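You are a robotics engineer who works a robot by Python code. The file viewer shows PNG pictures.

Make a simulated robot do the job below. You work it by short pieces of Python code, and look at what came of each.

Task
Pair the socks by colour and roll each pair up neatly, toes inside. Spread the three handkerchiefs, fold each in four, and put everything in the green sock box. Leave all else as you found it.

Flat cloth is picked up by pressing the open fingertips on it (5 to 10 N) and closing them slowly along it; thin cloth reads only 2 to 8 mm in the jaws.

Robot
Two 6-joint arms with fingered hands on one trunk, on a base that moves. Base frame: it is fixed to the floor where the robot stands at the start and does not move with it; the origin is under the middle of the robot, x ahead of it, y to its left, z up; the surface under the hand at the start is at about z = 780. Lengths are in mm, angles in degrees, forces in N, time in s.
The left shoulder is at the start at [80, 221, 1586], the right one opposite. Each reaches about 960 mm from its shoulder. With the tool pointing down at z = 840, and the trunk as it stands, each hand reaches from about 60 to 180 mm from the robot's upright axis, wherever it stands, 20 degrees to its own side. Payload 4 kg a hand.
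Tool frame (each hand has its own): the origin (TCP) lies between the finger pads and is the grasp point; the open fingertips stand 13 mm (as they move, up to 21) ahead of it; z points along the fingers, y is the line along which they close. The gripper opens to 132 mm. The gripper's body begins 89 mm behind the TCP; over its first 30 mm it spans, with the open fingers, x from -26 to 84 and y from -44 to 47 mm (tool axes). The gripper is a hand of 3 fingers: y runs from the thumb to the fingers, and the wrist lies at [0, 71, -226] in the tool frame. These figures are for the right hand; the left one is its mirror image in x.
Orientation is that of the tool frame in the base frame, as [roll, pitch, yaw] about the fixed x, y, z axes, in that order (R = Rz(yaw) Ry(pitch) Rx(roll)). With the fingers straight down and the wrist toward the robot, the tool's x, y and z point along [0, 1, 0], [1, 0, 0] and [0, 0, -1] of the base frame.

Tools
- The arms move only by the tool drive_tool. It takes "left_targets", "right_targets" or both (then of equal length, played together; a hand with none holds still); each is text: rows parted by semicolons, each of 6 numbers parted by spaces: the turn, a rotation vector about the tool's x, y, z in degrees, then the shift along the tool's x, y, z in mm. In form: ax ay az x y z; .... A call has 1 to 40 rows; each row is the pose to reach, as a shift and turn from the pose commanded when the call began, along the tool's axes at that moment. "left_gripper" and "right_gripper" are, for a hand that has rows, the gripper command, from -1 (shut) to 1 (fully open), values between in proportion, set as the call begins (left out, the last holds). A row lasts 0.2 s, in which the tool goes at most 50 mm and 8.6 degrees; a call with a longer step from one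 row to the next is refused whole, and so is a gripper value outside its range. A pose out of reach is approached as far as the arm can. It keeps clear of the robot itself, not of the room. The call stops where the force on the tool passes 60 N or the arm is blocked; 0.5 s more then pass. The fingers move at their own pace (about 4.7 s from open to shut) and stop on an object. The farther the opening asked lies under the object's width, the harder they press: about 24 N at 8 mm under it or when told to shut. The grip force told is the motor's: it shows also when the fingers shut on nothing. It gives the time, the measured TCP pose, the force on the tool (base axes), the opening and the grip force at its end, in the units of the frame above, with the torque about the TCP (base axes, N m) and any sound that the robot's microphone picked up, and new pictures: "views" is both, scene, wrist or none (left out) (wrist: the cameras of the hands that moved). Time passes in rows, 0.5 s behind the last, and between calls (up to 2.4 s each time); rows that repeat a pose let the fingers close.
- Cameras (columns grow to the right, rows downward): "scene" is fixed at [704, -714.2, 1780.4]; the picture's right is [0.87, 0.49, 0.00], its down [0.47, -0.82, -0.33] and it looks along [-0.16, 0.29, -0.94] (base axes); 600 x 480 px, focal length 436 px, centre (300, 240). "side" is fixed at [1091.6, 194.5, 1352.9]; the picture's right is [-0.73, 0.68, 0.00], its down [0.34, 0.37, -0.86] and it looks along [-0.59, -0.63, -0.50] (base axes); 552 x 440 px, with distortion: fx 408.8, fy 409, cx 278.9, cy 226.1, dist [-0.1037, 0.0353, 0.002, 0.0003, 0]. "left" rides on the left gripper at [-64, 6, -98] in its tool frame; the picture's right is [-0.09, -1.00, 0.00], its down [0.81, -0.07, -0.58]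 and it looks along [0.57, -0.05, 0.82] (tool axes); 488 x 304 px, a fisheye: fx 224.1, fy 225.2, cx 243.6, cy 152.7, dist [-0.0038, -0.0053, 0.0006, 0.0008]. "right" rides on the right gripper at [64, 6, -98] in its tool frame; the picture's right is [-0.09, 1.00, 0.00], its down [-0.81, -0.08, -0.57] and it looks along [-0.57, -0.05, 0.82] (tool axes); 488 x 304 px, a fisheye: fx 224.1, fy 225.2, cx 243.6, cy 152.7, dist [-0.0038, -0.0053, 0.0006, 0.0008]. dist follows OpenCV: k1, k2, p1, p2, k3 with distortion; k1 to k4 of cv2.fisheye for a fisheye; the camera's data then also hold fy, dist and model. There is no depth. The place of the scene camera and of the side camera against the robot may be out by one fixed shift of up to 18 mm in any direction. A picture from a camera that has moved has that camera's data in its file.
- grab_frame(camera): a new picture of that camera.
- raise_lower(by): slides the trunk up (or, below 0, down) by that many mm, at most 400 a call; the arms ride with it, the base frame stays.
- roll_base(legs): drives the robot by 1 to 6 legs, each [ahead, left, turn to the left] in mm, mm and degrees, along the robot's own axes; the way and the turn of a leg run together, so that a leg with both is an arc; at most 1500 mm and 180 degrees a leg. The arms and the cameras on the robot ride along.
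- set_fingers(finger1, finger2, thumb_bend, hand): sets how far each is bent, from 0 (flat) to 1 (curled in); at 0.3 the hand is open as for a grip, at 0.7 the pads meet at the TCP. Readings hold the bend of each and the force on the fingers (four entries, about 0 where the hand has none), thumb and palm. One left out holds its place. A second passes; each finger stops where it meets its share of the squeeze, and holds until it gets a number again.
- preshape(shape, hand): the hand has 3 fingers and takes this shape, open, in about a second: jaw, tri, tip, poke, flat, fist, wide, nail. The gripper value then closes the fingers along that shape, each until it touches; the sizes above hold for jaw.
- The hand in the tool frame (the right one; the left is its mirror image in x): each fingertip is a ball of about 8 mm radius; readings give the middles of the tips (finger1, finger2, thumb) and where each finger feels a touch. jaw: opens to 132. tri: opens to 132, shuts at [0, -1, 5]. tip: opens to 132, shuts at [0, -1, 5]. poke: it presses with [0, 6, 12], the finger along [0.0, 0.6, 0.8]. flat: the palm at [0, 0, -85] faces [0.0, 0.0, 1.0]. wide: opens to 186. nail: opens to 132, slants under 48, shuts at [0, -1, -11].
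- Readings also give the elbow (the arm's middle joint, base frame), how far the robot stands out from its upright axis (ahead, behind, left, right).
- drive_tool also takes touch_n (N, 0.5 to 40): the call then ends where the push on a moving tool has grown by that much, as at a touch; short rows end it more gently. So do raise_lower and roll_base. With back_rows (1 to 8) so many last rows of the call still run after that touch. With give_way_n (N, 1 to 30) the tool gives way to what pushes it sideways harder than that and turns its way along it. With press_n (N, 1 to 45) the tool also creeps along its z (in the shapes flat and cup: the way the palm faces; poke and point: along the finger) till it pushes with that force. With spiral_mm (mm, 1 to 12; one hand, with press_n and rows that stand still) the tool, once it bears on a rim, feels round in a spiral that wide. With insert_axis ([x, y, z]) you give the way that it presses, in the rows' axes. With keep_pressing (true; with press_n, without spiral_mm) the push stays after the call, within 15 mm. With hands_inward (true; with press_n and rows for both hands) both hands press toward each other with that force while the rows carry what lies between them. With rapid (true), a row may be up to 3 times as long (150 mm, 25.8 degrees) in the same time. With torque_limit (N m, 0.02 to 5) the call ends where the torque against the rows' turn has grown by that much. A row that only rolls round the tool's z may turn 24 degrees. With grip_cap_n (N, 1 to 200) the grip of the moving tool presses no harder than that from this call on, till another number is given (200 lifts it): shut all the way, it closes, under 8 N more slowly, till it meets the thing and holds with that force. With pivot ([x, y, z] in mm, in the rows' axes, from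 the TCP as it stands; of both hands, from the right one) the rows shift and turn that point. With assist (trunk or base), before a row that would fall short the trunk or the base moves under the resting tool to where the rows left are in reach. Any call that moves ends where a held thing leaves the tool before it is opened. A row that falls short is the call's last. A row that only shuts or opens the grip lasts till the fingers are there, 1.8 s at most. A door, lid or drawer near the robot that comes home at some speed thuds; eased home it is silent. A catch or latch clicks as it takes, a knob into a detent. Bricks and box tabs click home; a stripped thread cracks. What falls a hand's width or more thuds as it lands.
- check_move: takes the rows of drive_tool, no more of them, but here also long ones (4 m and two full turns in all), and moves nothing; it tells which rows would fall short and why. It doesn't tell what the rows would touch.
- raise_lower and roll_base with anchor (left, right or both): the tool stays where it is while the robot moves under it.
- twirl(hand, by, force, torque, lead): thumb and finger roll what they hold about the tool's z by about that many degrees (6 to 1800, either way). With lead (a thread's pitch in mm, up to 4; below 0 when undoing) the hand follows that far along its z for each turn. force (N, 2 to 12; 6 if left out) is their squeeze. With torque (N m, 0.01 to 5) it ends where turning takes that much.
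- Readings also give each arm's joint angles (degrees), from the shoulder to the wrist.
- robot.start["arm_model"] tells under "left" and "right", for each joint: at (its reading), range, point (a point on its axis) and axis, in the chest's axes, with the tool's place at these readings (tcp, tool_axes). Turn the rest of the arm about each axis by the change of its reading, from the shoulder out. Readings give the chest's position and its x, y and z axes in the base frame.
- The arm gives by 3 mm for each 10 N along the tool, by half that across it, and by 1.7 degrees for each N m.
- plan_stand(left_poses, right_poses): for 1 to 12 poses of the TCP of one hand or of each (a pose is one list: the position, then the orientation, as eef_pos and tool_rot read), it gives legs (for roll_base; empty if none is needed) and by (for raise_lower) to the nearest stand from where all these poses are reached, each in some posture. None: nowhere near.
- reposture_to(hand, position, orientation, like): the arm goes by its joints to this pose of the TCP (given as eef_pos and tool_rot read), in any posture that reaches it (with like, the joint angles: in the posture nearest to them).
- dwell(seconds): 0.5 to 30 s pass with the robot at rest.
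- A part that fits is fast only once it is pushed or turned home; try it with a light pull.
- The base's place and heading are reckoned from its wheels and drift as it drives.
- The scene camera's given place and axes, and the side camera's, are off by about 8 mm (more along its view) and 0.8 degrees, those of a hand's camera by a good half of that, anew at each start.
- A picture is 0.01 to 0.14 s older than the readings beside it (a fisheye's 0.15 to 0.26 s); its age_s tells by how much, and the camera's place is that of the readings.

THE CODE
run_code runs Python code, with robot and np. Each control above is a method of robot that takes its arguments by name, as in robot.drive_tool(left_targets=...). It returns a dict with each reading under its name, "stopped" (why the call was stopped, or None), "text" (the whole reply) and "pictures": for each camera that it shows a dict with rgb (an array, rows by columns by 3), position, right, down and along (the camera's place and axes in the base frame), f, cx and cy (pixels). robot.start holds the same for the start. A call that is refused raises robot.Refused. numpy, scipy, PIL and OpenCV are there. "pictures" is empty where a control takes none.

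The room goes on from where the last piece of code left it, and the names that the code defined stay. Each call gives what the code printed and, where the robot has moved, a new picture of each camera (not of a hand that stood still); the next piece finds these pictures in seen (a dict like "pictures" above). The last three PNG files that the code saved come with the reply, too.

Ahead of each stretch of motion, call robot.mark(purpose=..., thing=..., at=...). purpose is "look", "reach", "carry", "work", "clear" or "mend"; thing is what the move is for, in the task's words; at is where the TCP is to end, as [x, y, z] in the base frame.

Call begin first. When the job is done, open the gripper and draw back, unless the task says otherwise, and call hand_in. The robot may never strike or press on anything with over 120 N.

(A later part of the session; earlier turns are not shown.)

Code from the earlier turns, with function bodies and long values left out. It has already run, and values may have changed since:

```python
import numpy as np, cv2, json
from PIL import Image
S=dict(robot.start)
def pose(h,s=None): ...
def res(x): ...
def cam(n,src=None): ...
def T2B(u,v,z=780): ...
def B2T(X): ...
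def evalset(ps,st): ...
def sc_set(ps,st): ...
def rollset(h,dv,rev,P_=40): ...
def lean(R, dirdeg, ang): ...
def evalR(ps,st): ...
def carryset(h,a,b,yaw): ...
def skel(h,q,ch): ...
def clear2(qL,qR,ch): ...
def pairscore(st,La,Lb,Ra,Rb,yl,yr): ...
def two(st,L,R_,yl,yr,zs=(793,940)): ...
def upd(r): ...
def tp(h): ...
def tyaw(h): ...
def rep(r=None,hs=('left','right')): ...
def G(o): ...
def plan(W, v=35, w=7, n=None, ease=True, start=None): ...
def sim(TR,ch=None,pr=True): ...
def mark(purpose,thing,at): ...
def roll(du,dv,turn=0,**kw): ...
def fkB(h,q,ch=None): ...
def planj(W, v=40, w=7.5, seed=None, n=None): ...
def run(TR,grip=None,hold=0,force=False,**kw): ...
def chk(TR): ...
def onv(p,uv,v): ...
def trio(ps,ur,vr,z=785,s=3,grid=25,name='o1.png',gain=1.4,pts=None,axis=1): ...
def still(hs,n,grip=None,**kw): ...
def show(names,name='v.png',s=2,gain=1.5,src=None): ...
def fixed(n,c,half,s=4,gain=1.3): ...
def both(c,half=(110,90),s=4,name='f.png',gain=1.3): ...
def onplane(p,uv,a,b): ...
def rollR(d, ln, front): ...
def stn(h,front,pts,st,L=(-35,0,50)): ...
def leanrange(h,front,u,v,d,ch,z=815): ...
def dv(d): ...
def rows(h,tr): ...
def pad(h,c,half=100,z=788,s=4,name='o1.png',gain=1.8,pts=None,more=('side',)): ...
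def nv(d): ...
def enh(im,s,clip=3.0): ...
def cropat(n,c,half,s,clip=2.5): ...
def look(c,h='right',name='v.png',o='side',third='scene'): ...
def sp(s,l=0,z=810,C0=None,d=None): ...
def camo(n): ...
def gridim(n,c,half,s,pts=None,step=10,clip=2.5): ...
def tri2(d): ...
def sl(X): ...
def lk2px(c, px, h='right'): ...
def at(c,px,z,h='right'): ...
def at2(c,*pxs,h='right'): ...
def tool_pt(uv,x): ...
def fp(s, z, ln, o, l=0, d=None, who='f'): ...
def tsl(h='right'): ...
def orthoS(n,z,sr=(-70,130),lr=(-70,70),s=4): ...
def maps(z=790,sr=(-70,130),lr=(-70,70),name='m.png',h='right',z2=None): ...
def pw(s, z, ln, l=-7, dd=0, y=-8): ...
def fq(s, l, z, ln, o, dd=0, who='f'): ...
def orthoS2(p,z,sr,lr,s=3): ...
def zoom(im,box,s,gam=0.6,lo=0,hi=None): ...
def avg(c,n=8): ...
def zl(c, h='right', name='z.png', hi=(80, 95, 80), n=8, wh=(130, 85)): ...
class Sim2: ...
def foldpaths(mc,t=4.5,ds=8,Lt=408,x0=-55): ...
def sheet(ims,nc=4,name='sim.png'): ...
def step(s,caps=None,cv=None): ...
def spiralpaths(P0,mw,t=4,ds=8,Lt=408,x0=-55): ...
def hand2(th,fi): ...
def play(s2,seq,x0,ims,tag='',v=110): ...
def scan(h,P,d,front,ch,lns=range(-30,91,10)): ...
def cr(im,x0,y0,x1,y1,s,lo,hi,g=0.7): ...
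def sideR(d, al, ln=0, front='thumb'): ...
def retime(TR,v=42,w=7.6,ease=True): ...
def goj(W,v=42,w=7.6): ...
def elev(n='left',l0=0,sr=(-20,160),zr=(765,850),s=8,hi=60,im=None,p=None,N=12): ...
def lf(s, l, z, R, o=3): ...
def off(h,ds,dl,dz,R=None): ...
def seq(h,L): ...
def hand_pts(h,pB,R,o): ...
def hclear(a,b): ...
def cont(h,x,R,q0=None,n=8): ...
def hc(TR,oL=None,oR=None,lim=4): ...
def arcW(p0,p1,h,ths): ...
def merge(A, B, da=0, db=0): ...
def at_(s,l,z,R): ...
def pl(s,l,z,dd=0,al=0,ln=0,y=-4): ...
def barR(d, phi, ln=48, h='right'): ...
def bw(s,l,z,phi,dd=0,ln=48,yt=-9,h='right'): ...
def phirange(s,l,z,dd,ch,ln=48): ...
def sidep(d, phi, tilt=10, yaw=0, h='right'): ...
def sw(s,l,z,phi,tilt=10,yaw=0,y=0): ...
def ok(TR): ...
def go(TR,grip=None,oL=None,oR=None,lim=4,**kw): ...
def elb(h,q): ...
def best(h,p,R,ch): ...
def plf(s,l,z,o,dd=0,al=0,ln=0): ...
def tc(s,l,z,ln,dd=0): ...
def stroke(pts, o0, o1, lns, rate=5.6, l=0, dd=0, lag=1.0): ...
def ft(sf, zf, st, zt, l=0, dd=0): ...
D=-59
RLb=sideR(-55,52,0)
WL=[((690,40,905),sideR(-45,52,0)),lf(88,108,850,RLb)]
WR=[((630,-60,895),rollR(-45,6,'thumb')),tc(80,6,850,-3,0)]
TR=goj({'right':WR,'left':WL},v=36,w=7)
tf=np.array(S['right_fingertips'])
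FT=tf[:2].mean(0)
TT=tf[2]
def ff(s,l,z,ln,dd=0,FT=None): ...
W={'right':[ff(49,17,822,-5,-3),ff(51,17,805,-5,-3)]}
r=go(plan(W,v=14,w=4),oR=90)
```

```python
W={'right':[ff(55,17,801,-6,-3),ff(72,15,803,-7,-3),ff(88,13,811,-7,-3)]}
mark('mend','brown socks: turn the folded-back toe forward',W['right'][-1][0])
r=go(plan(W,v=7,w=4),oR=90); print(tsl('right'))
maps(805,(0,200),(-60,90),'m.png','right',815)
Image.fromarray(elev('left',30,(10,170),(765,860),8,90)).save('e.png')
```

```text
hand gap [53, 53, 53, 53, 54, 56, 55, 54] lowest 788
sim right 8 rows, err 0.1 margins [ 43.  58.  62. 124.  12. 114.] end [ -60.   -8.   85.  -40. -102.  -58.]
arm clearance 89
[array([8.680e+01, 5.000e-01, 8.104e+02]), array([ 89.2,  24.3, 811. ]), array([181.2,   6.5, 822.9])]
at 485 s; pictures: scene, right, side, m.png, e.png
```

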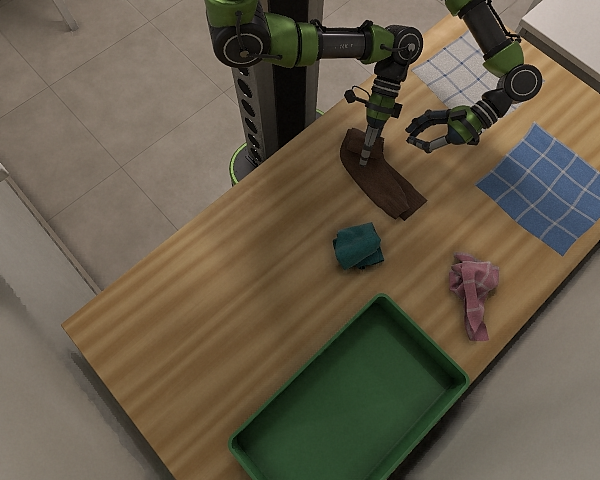

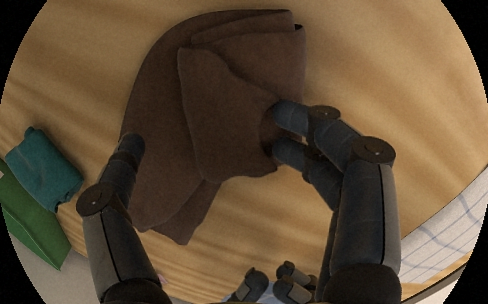

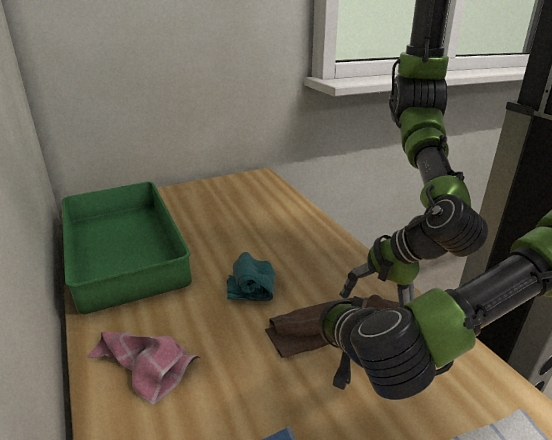

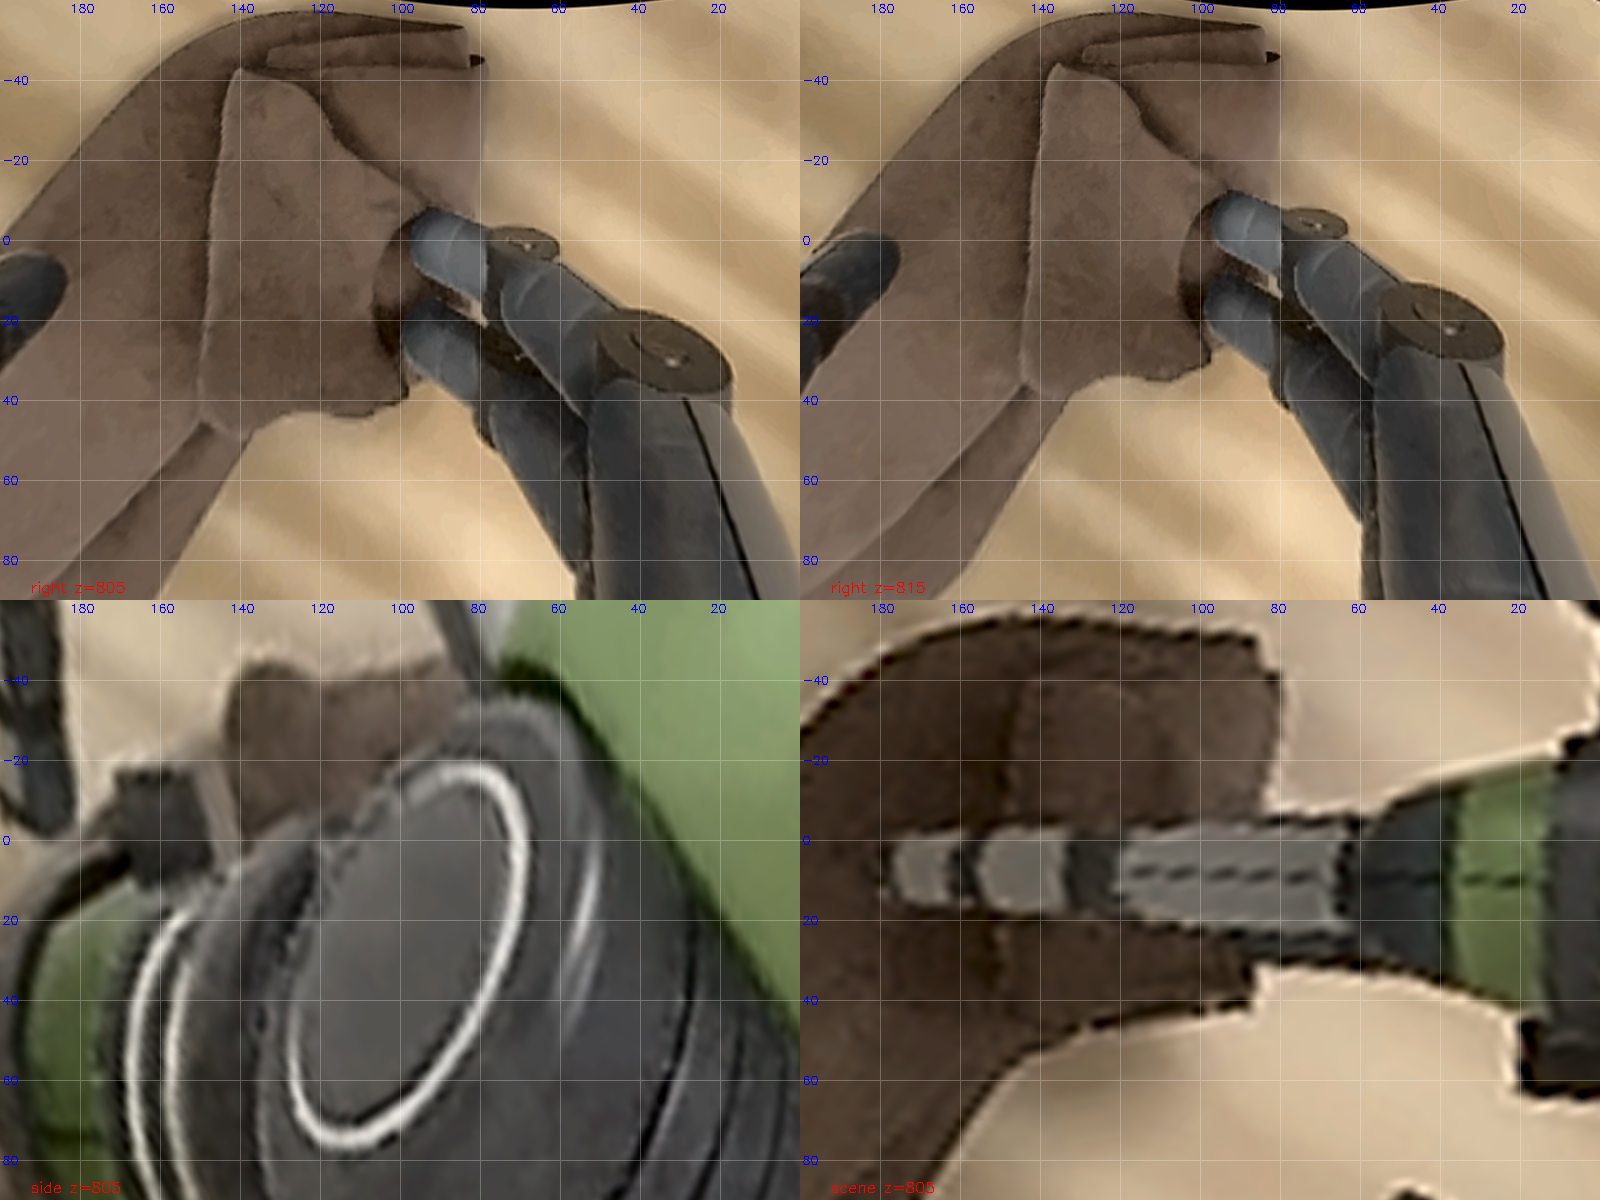

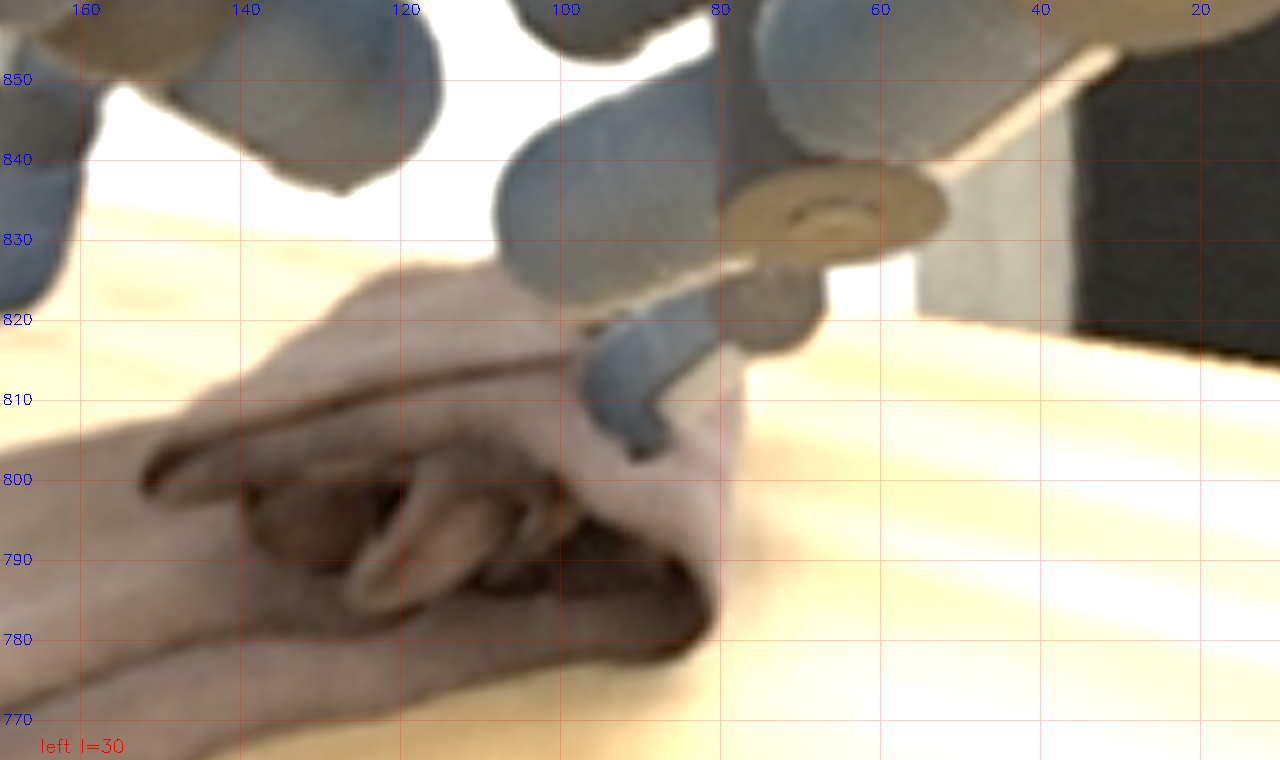

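```python
W={'right':[ff(95,12,816,-9,-2),ff(106,11,823,-10,-1),ff(121,10,833,-10,0),ff(141,9,839,-9,0)]}
mark('mend','brown socks: turn the folded-back toe forward',W['right'][-1][0])
r=go(plan(W,v=8,w=4),oR=90); print(tsl('right'))
maps(805,(40,240),(-60,90),'m.png','right',825)
Image.fromarray(elev('left',30,(50,210),(765,860),8,90)).save('e.png')
```

```text
hand gap [55, 54, 53, 53, 52, 52, 51, 50, 50, 50] lowest 799
sim right 10 rows, err 0.1 margins [ 47.  52.  53. 119.  12. 103.] end [-52. -14.  94. -45. -99. -69.]
arm clearance 92
[array([140.4,  -2.6, 838.6]), array([141.5,  21.3, 839. ]), array([233.9,   8.8, 854.5])]
at 488 s; pictures: scene, right, side, m.png, e.png
```

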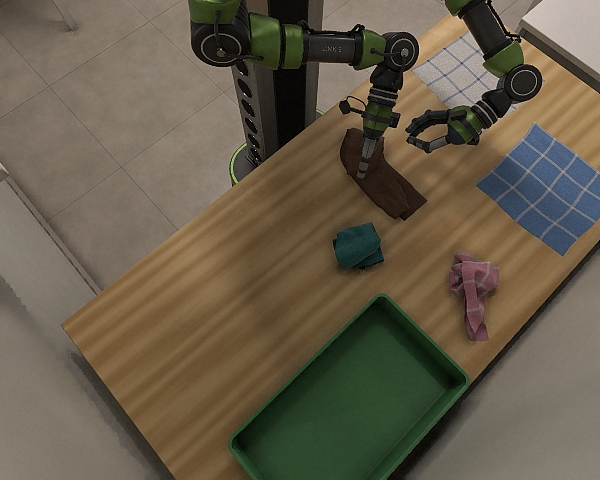

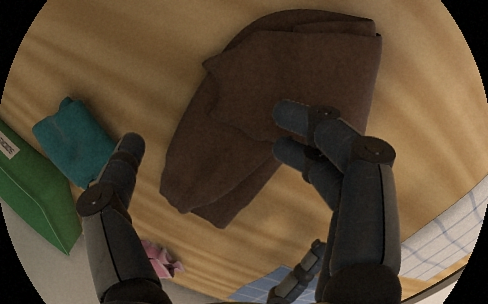

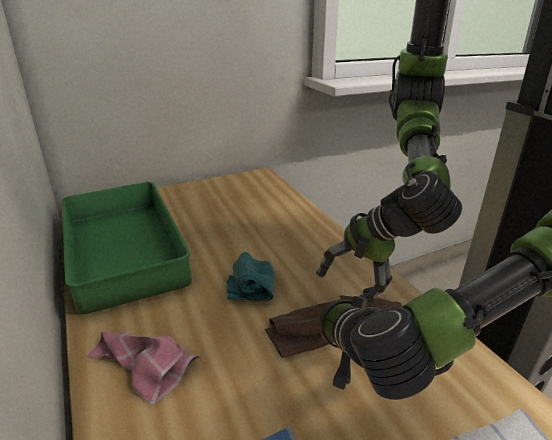

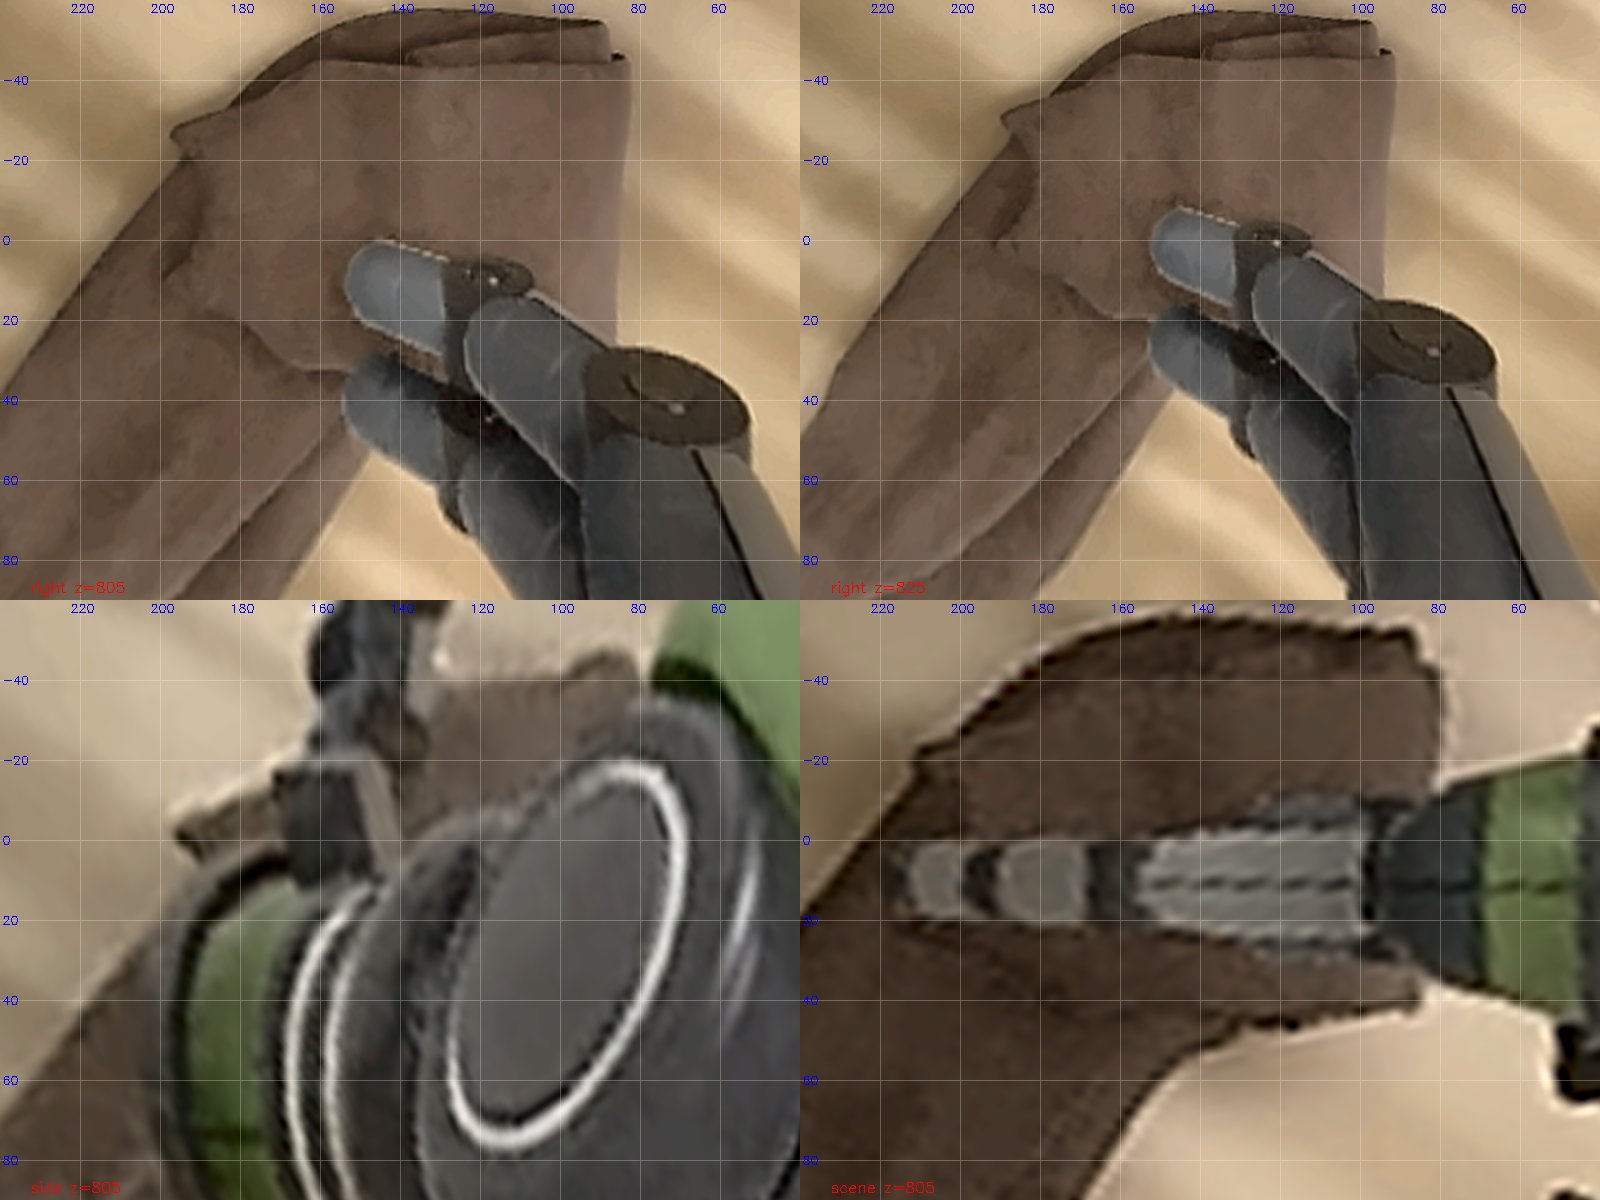

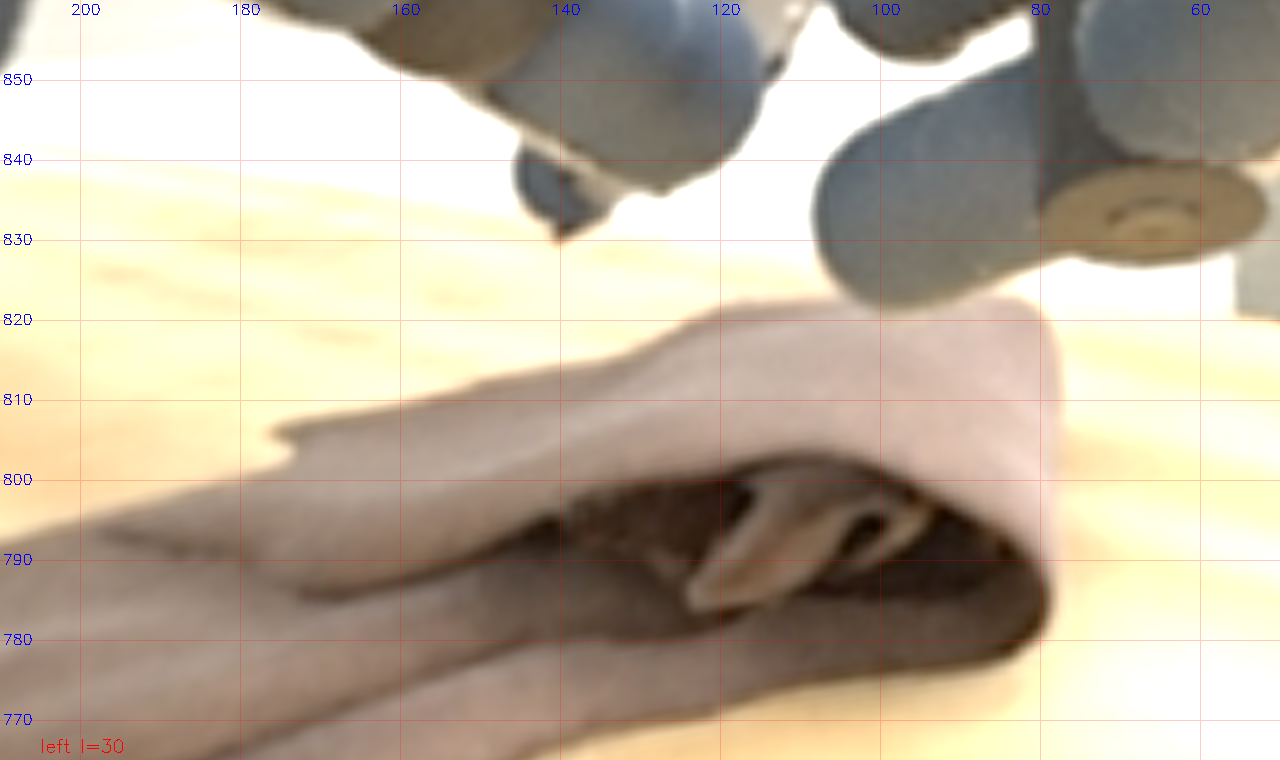

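```python
pr=cam('right'); pr['rgb']=avg('right',6).astype(np.uint8)
psn=camo('scene'); psn['rgb']=avg('scene',8).astype(np.uint8)
trio([pr,psn],(490,820),(-90,150),z=788,s=3.2,grid=25,name='o1.png',gain=1.9)
for x in ((82,-5),(150,0),(172,-5),(195,54)): print(x,np.round(sp(*x)[:2]))
```

```text
(82, -5) [552.  68.]
(150, 0) [591.  12.]
(172, -5) [598.  -9.]
(195, 54) [661.   2.]
at 488 s; pictures: o1.png
```

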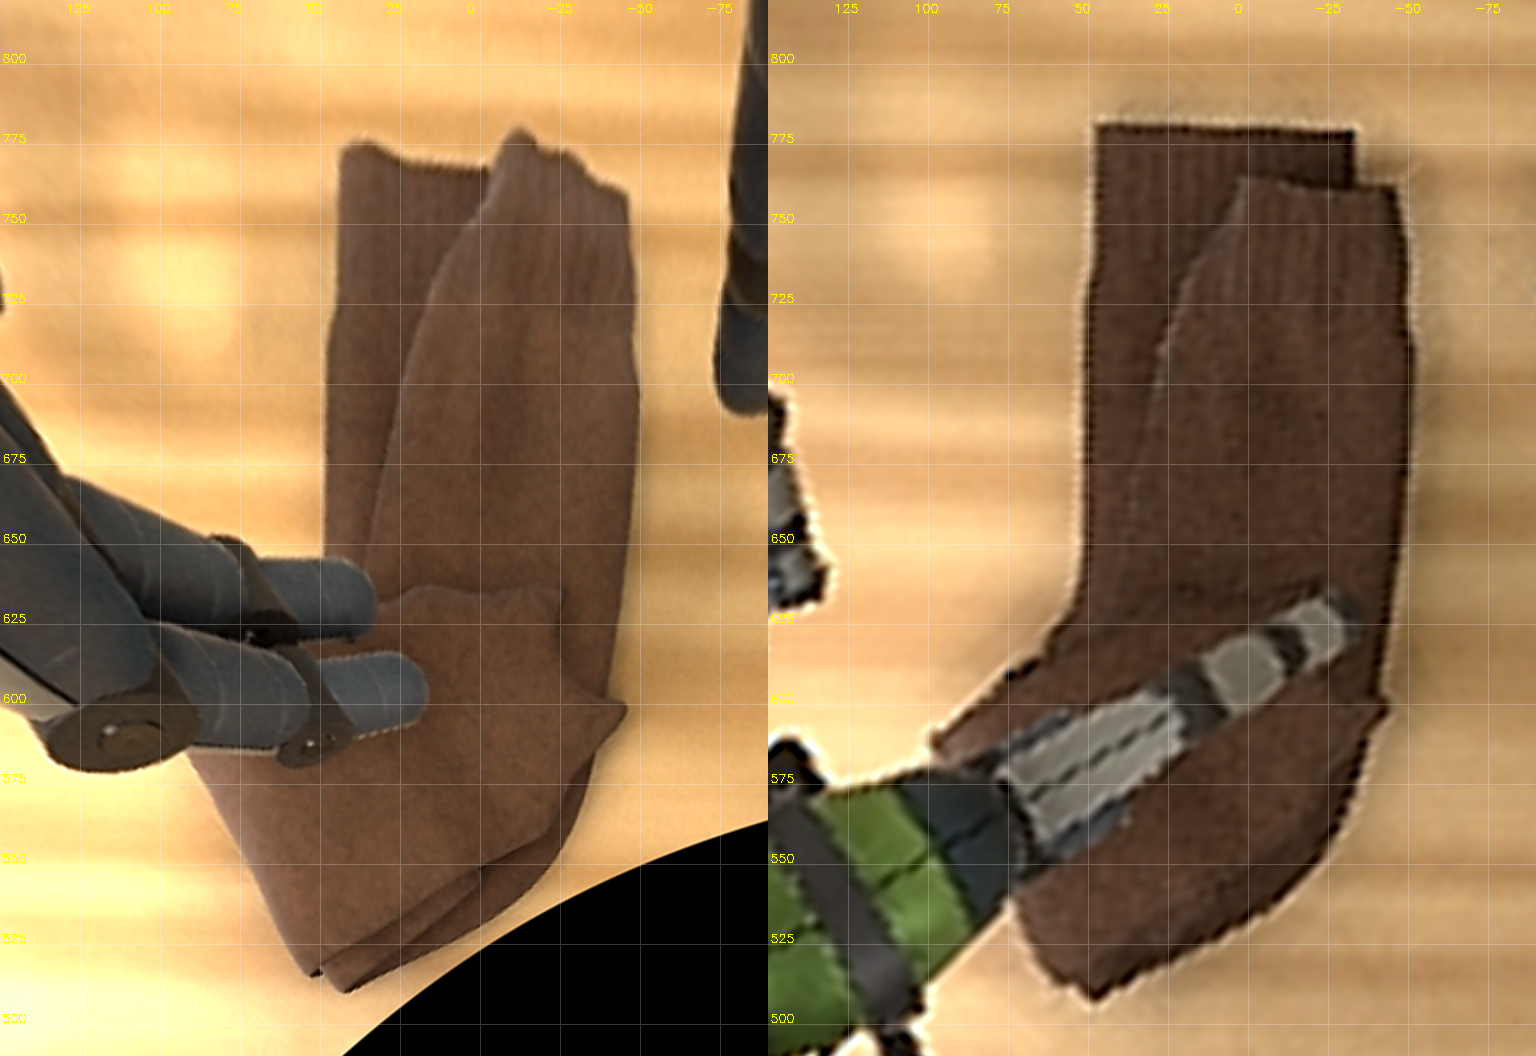

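```python
RLp=sideR(-32,44,0)
def lfT(u,v,z,R,o=3):
    P=T2B(u,v,z)-R@np.array([-12,(o+16)/2,4.5]); return (B2T(P),R)
WL=[lfT(660,85,848,sideR(-45,49,0)),lfT(672,40,835,sideR(-36,46,0)),lfT(676,20,812,RLp),lfT(676,18,793.5,RLp)]
WR=[tc(150,4,848,-6,2),tc(124,-3,836,-3,5),fq(175,2,812,-2,90,6,'t'),fq(175,2,796,-2,90,6,'t')]
TR=goj({'right':WR,'left':WL},v=18,w=6)
mark('reach','brown socks: hold the legs, take the toe fold',WR[-1][0])
r=go(TR,grip={'right':90},oL=3,oR=90); rep(r); print(tsl('right'),tsl('left'))
maps(795,(40,240),(-60,90),'m.png','right',815)
Image.fromarray(elev('left',35,(50,210),(765,860),8,90)).save('e.png')
```

```text
right path box [574.   5. 798.] [606.  35. 850.]
left path box [654.   8. 805.] [682. 109. 863.]
hand gap [50, 52, 60, 62, 49, 45, 41, 40, 40] lowest 782
sim right 9 rows, err 0.3 margins [ 50.  51.  51. 119.  16. 103.] end [-57. -13.  87. -39. -91. -65.]
sim left 9 rows, err 0.2 margins [84. 67. 58. 96. 36. 25.] end [-23.   4.  60.  68. -42. 142.]
arm clearance 90
  > left joints allow a turn about the tool's z of: [60.0, -10.0]
  > right joints allow a turn about the tool's z of: [250.0, -90.0]
left T [681.2   8.4 805.3] yaw 148 z [-0.38 -0.59 -0.72] F [1.6 2.2 0.2] open 3.3 grip 0.1 tips [[-12.5, 10.2, 5.3], [11.9, 10.5, 4.7], [-0.1, -11.3, 3.4]] ff [0.0, 0.1, 0.1, 0.1, 0.0, 0.1] q [-22.   3.  60.  68. -43. 143.]
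right T [573.8  34.5 798.6] yaw 127 z [ 0.02 -0.03 -1.  ] F [0.6 0.2 0.4] open 90.4 grip 0.1 tips [[12.0, 52.8, 5.3], [-11.7, 52.8, 5.3], [0.0, -54.2, 4.2]] ff [0.1, 0.0, 0.1, 0.0, 0.0, 0.0] q [-58. -13.  87. -39. -91. -64.]
t 490.3 chest [ 304.   93. 1527.] [314.0, 3.7, -16.9]
[array([ 70.9, -20.9, 791.5]), array([ 68.6,   2.7, 791.4]), array([176.1,   1.9, 796.3])] [array([188.2,  75. , 792.9]), array([195.8,  59.8, 810.3]), array([210.9,  78.1, 802.7])]
at 491 s; pictures: scene, right, left, side, m.png, e.png
```

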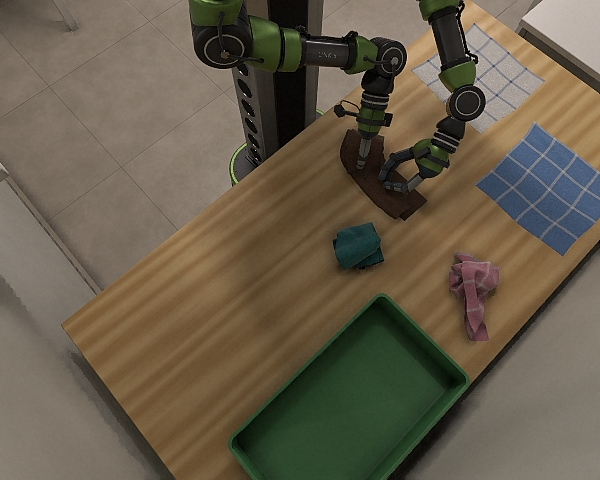

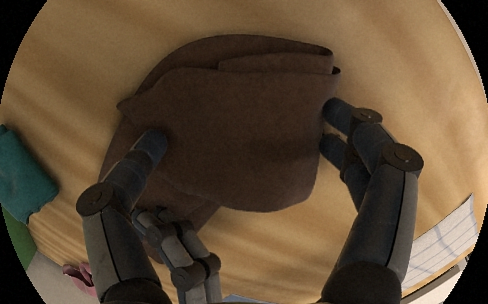

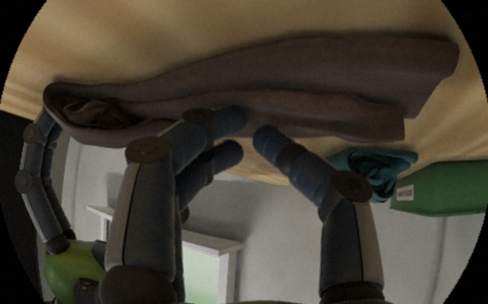

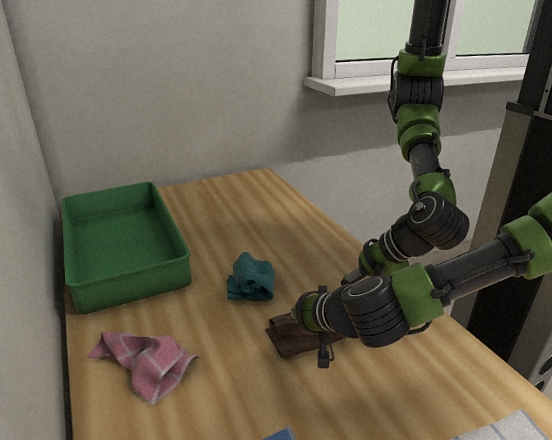

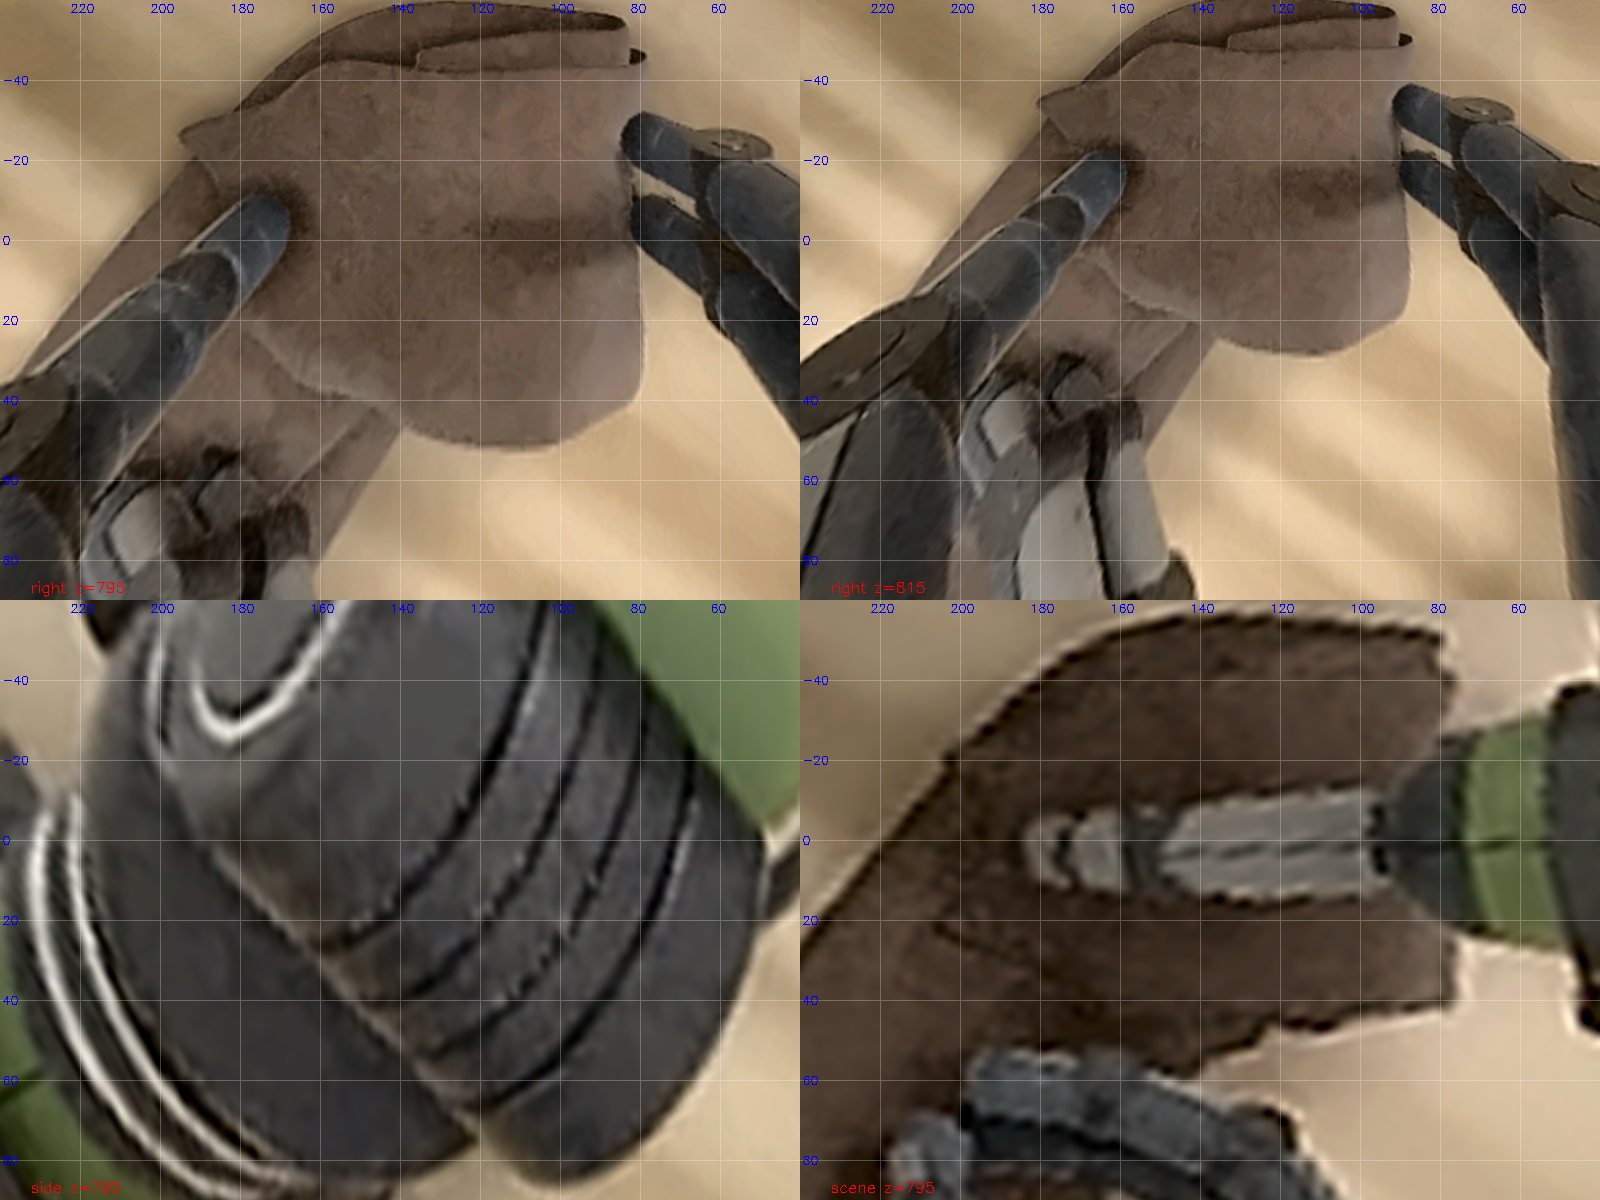

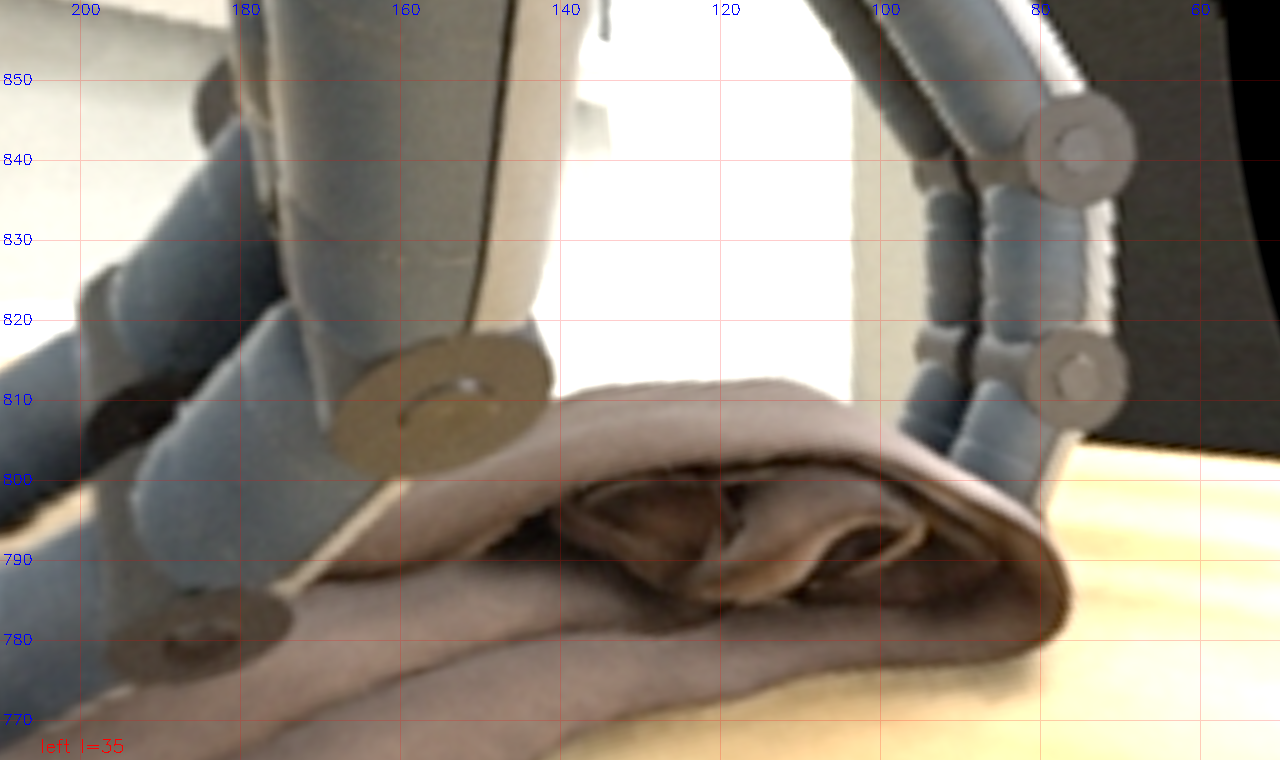

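```python
n=17
pR,RR_=pose('right'); pL,RL_=pose('left')
dzs=np.interp(np.arange(n),[0,1,n-1],[-1.2,-1.3,0.3])
TR={'right':[(pR+np.array([0,0,z]),RR_) for z in dzs],'left':[(pL+np.array([0,0,-1.3]),RL_)]*n}
mark('work','brown socks: curl the toes in',tp('right'))
r=go(TR,grip={'right':0},oL=3,oR=60); rep(r); print(tsl('right'),tsl('left'))
maps(795,(40,240),(-60,90),'m.png','right',825)
Image.fromarray(elev('left',35,(50,210),(765,860),8,90)).save('e.png')
```

```text
hand gap [42, 42, 42, 43, 43, 43, 43, 43, 43, 43, 43, 43, 43, 43, 43, 43, 43] lowest 781
sim right 17 rows, err 0.2 margins [ 50.  53.  60. 125.  24. 107.] end [-57. -13.  87. -39. -91. -65.]
sim left 17 rows, err 0.0 margins [84. 70. 57. 95. 72. 30.] end [-23.   4.  59.  69. -43. 142.]
arm clearance 111
  > left joints allow a turn about the tool's z of: [60.0, -10.0]
  > right joints allow a turn about the tool's z of: [250.0, -90.0]
left T [680.9   8.5 803.9] yaw 148 z [-0.37 -0.59 -0.72] F [1.  2.5 0.2] open 3.3 grip 0.1 tips [[-12.5, 10.2, 5.3], [11.9, 10.5, 4.7], [-0.1, -11.3, 3.4]] ff [0.1, 0.0, 0.1, 0.0, 0.0, 0.0] q [-23.   4.  60.  68. -43. 142.]
right T [573.7  34.1 798.9] yaw 127 z [ 0.02 -0.03 -1.  ] F [0.2 1.3 2.3] open 7.3 grip 17.4 tips [[12.3, 6.6, 6.9], [-12.1, 5.9, 7.3], [0.2, -25.5, 4.8]] ff [0.0, 0.1, 0.0, 0.0, 0.0, 0.0] q [-57. -13.  87. -39. -91. -64.]
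t 494.6 chest [ 303.   93. 1527.] [313.9, 3.7, -16.9]
[array([117.3, -16.8, 791.8]), array([115.6,   7.5, 791.3]), array([147.9,  -1.5, 795. ])] [array([187.9,  74.8, 791.5]), array([195.6,  59.5, 808.9]), array([210.6,  77.9, 801.3])]
at 495 s; pictures: scene, right, side, m.png, e.png
```

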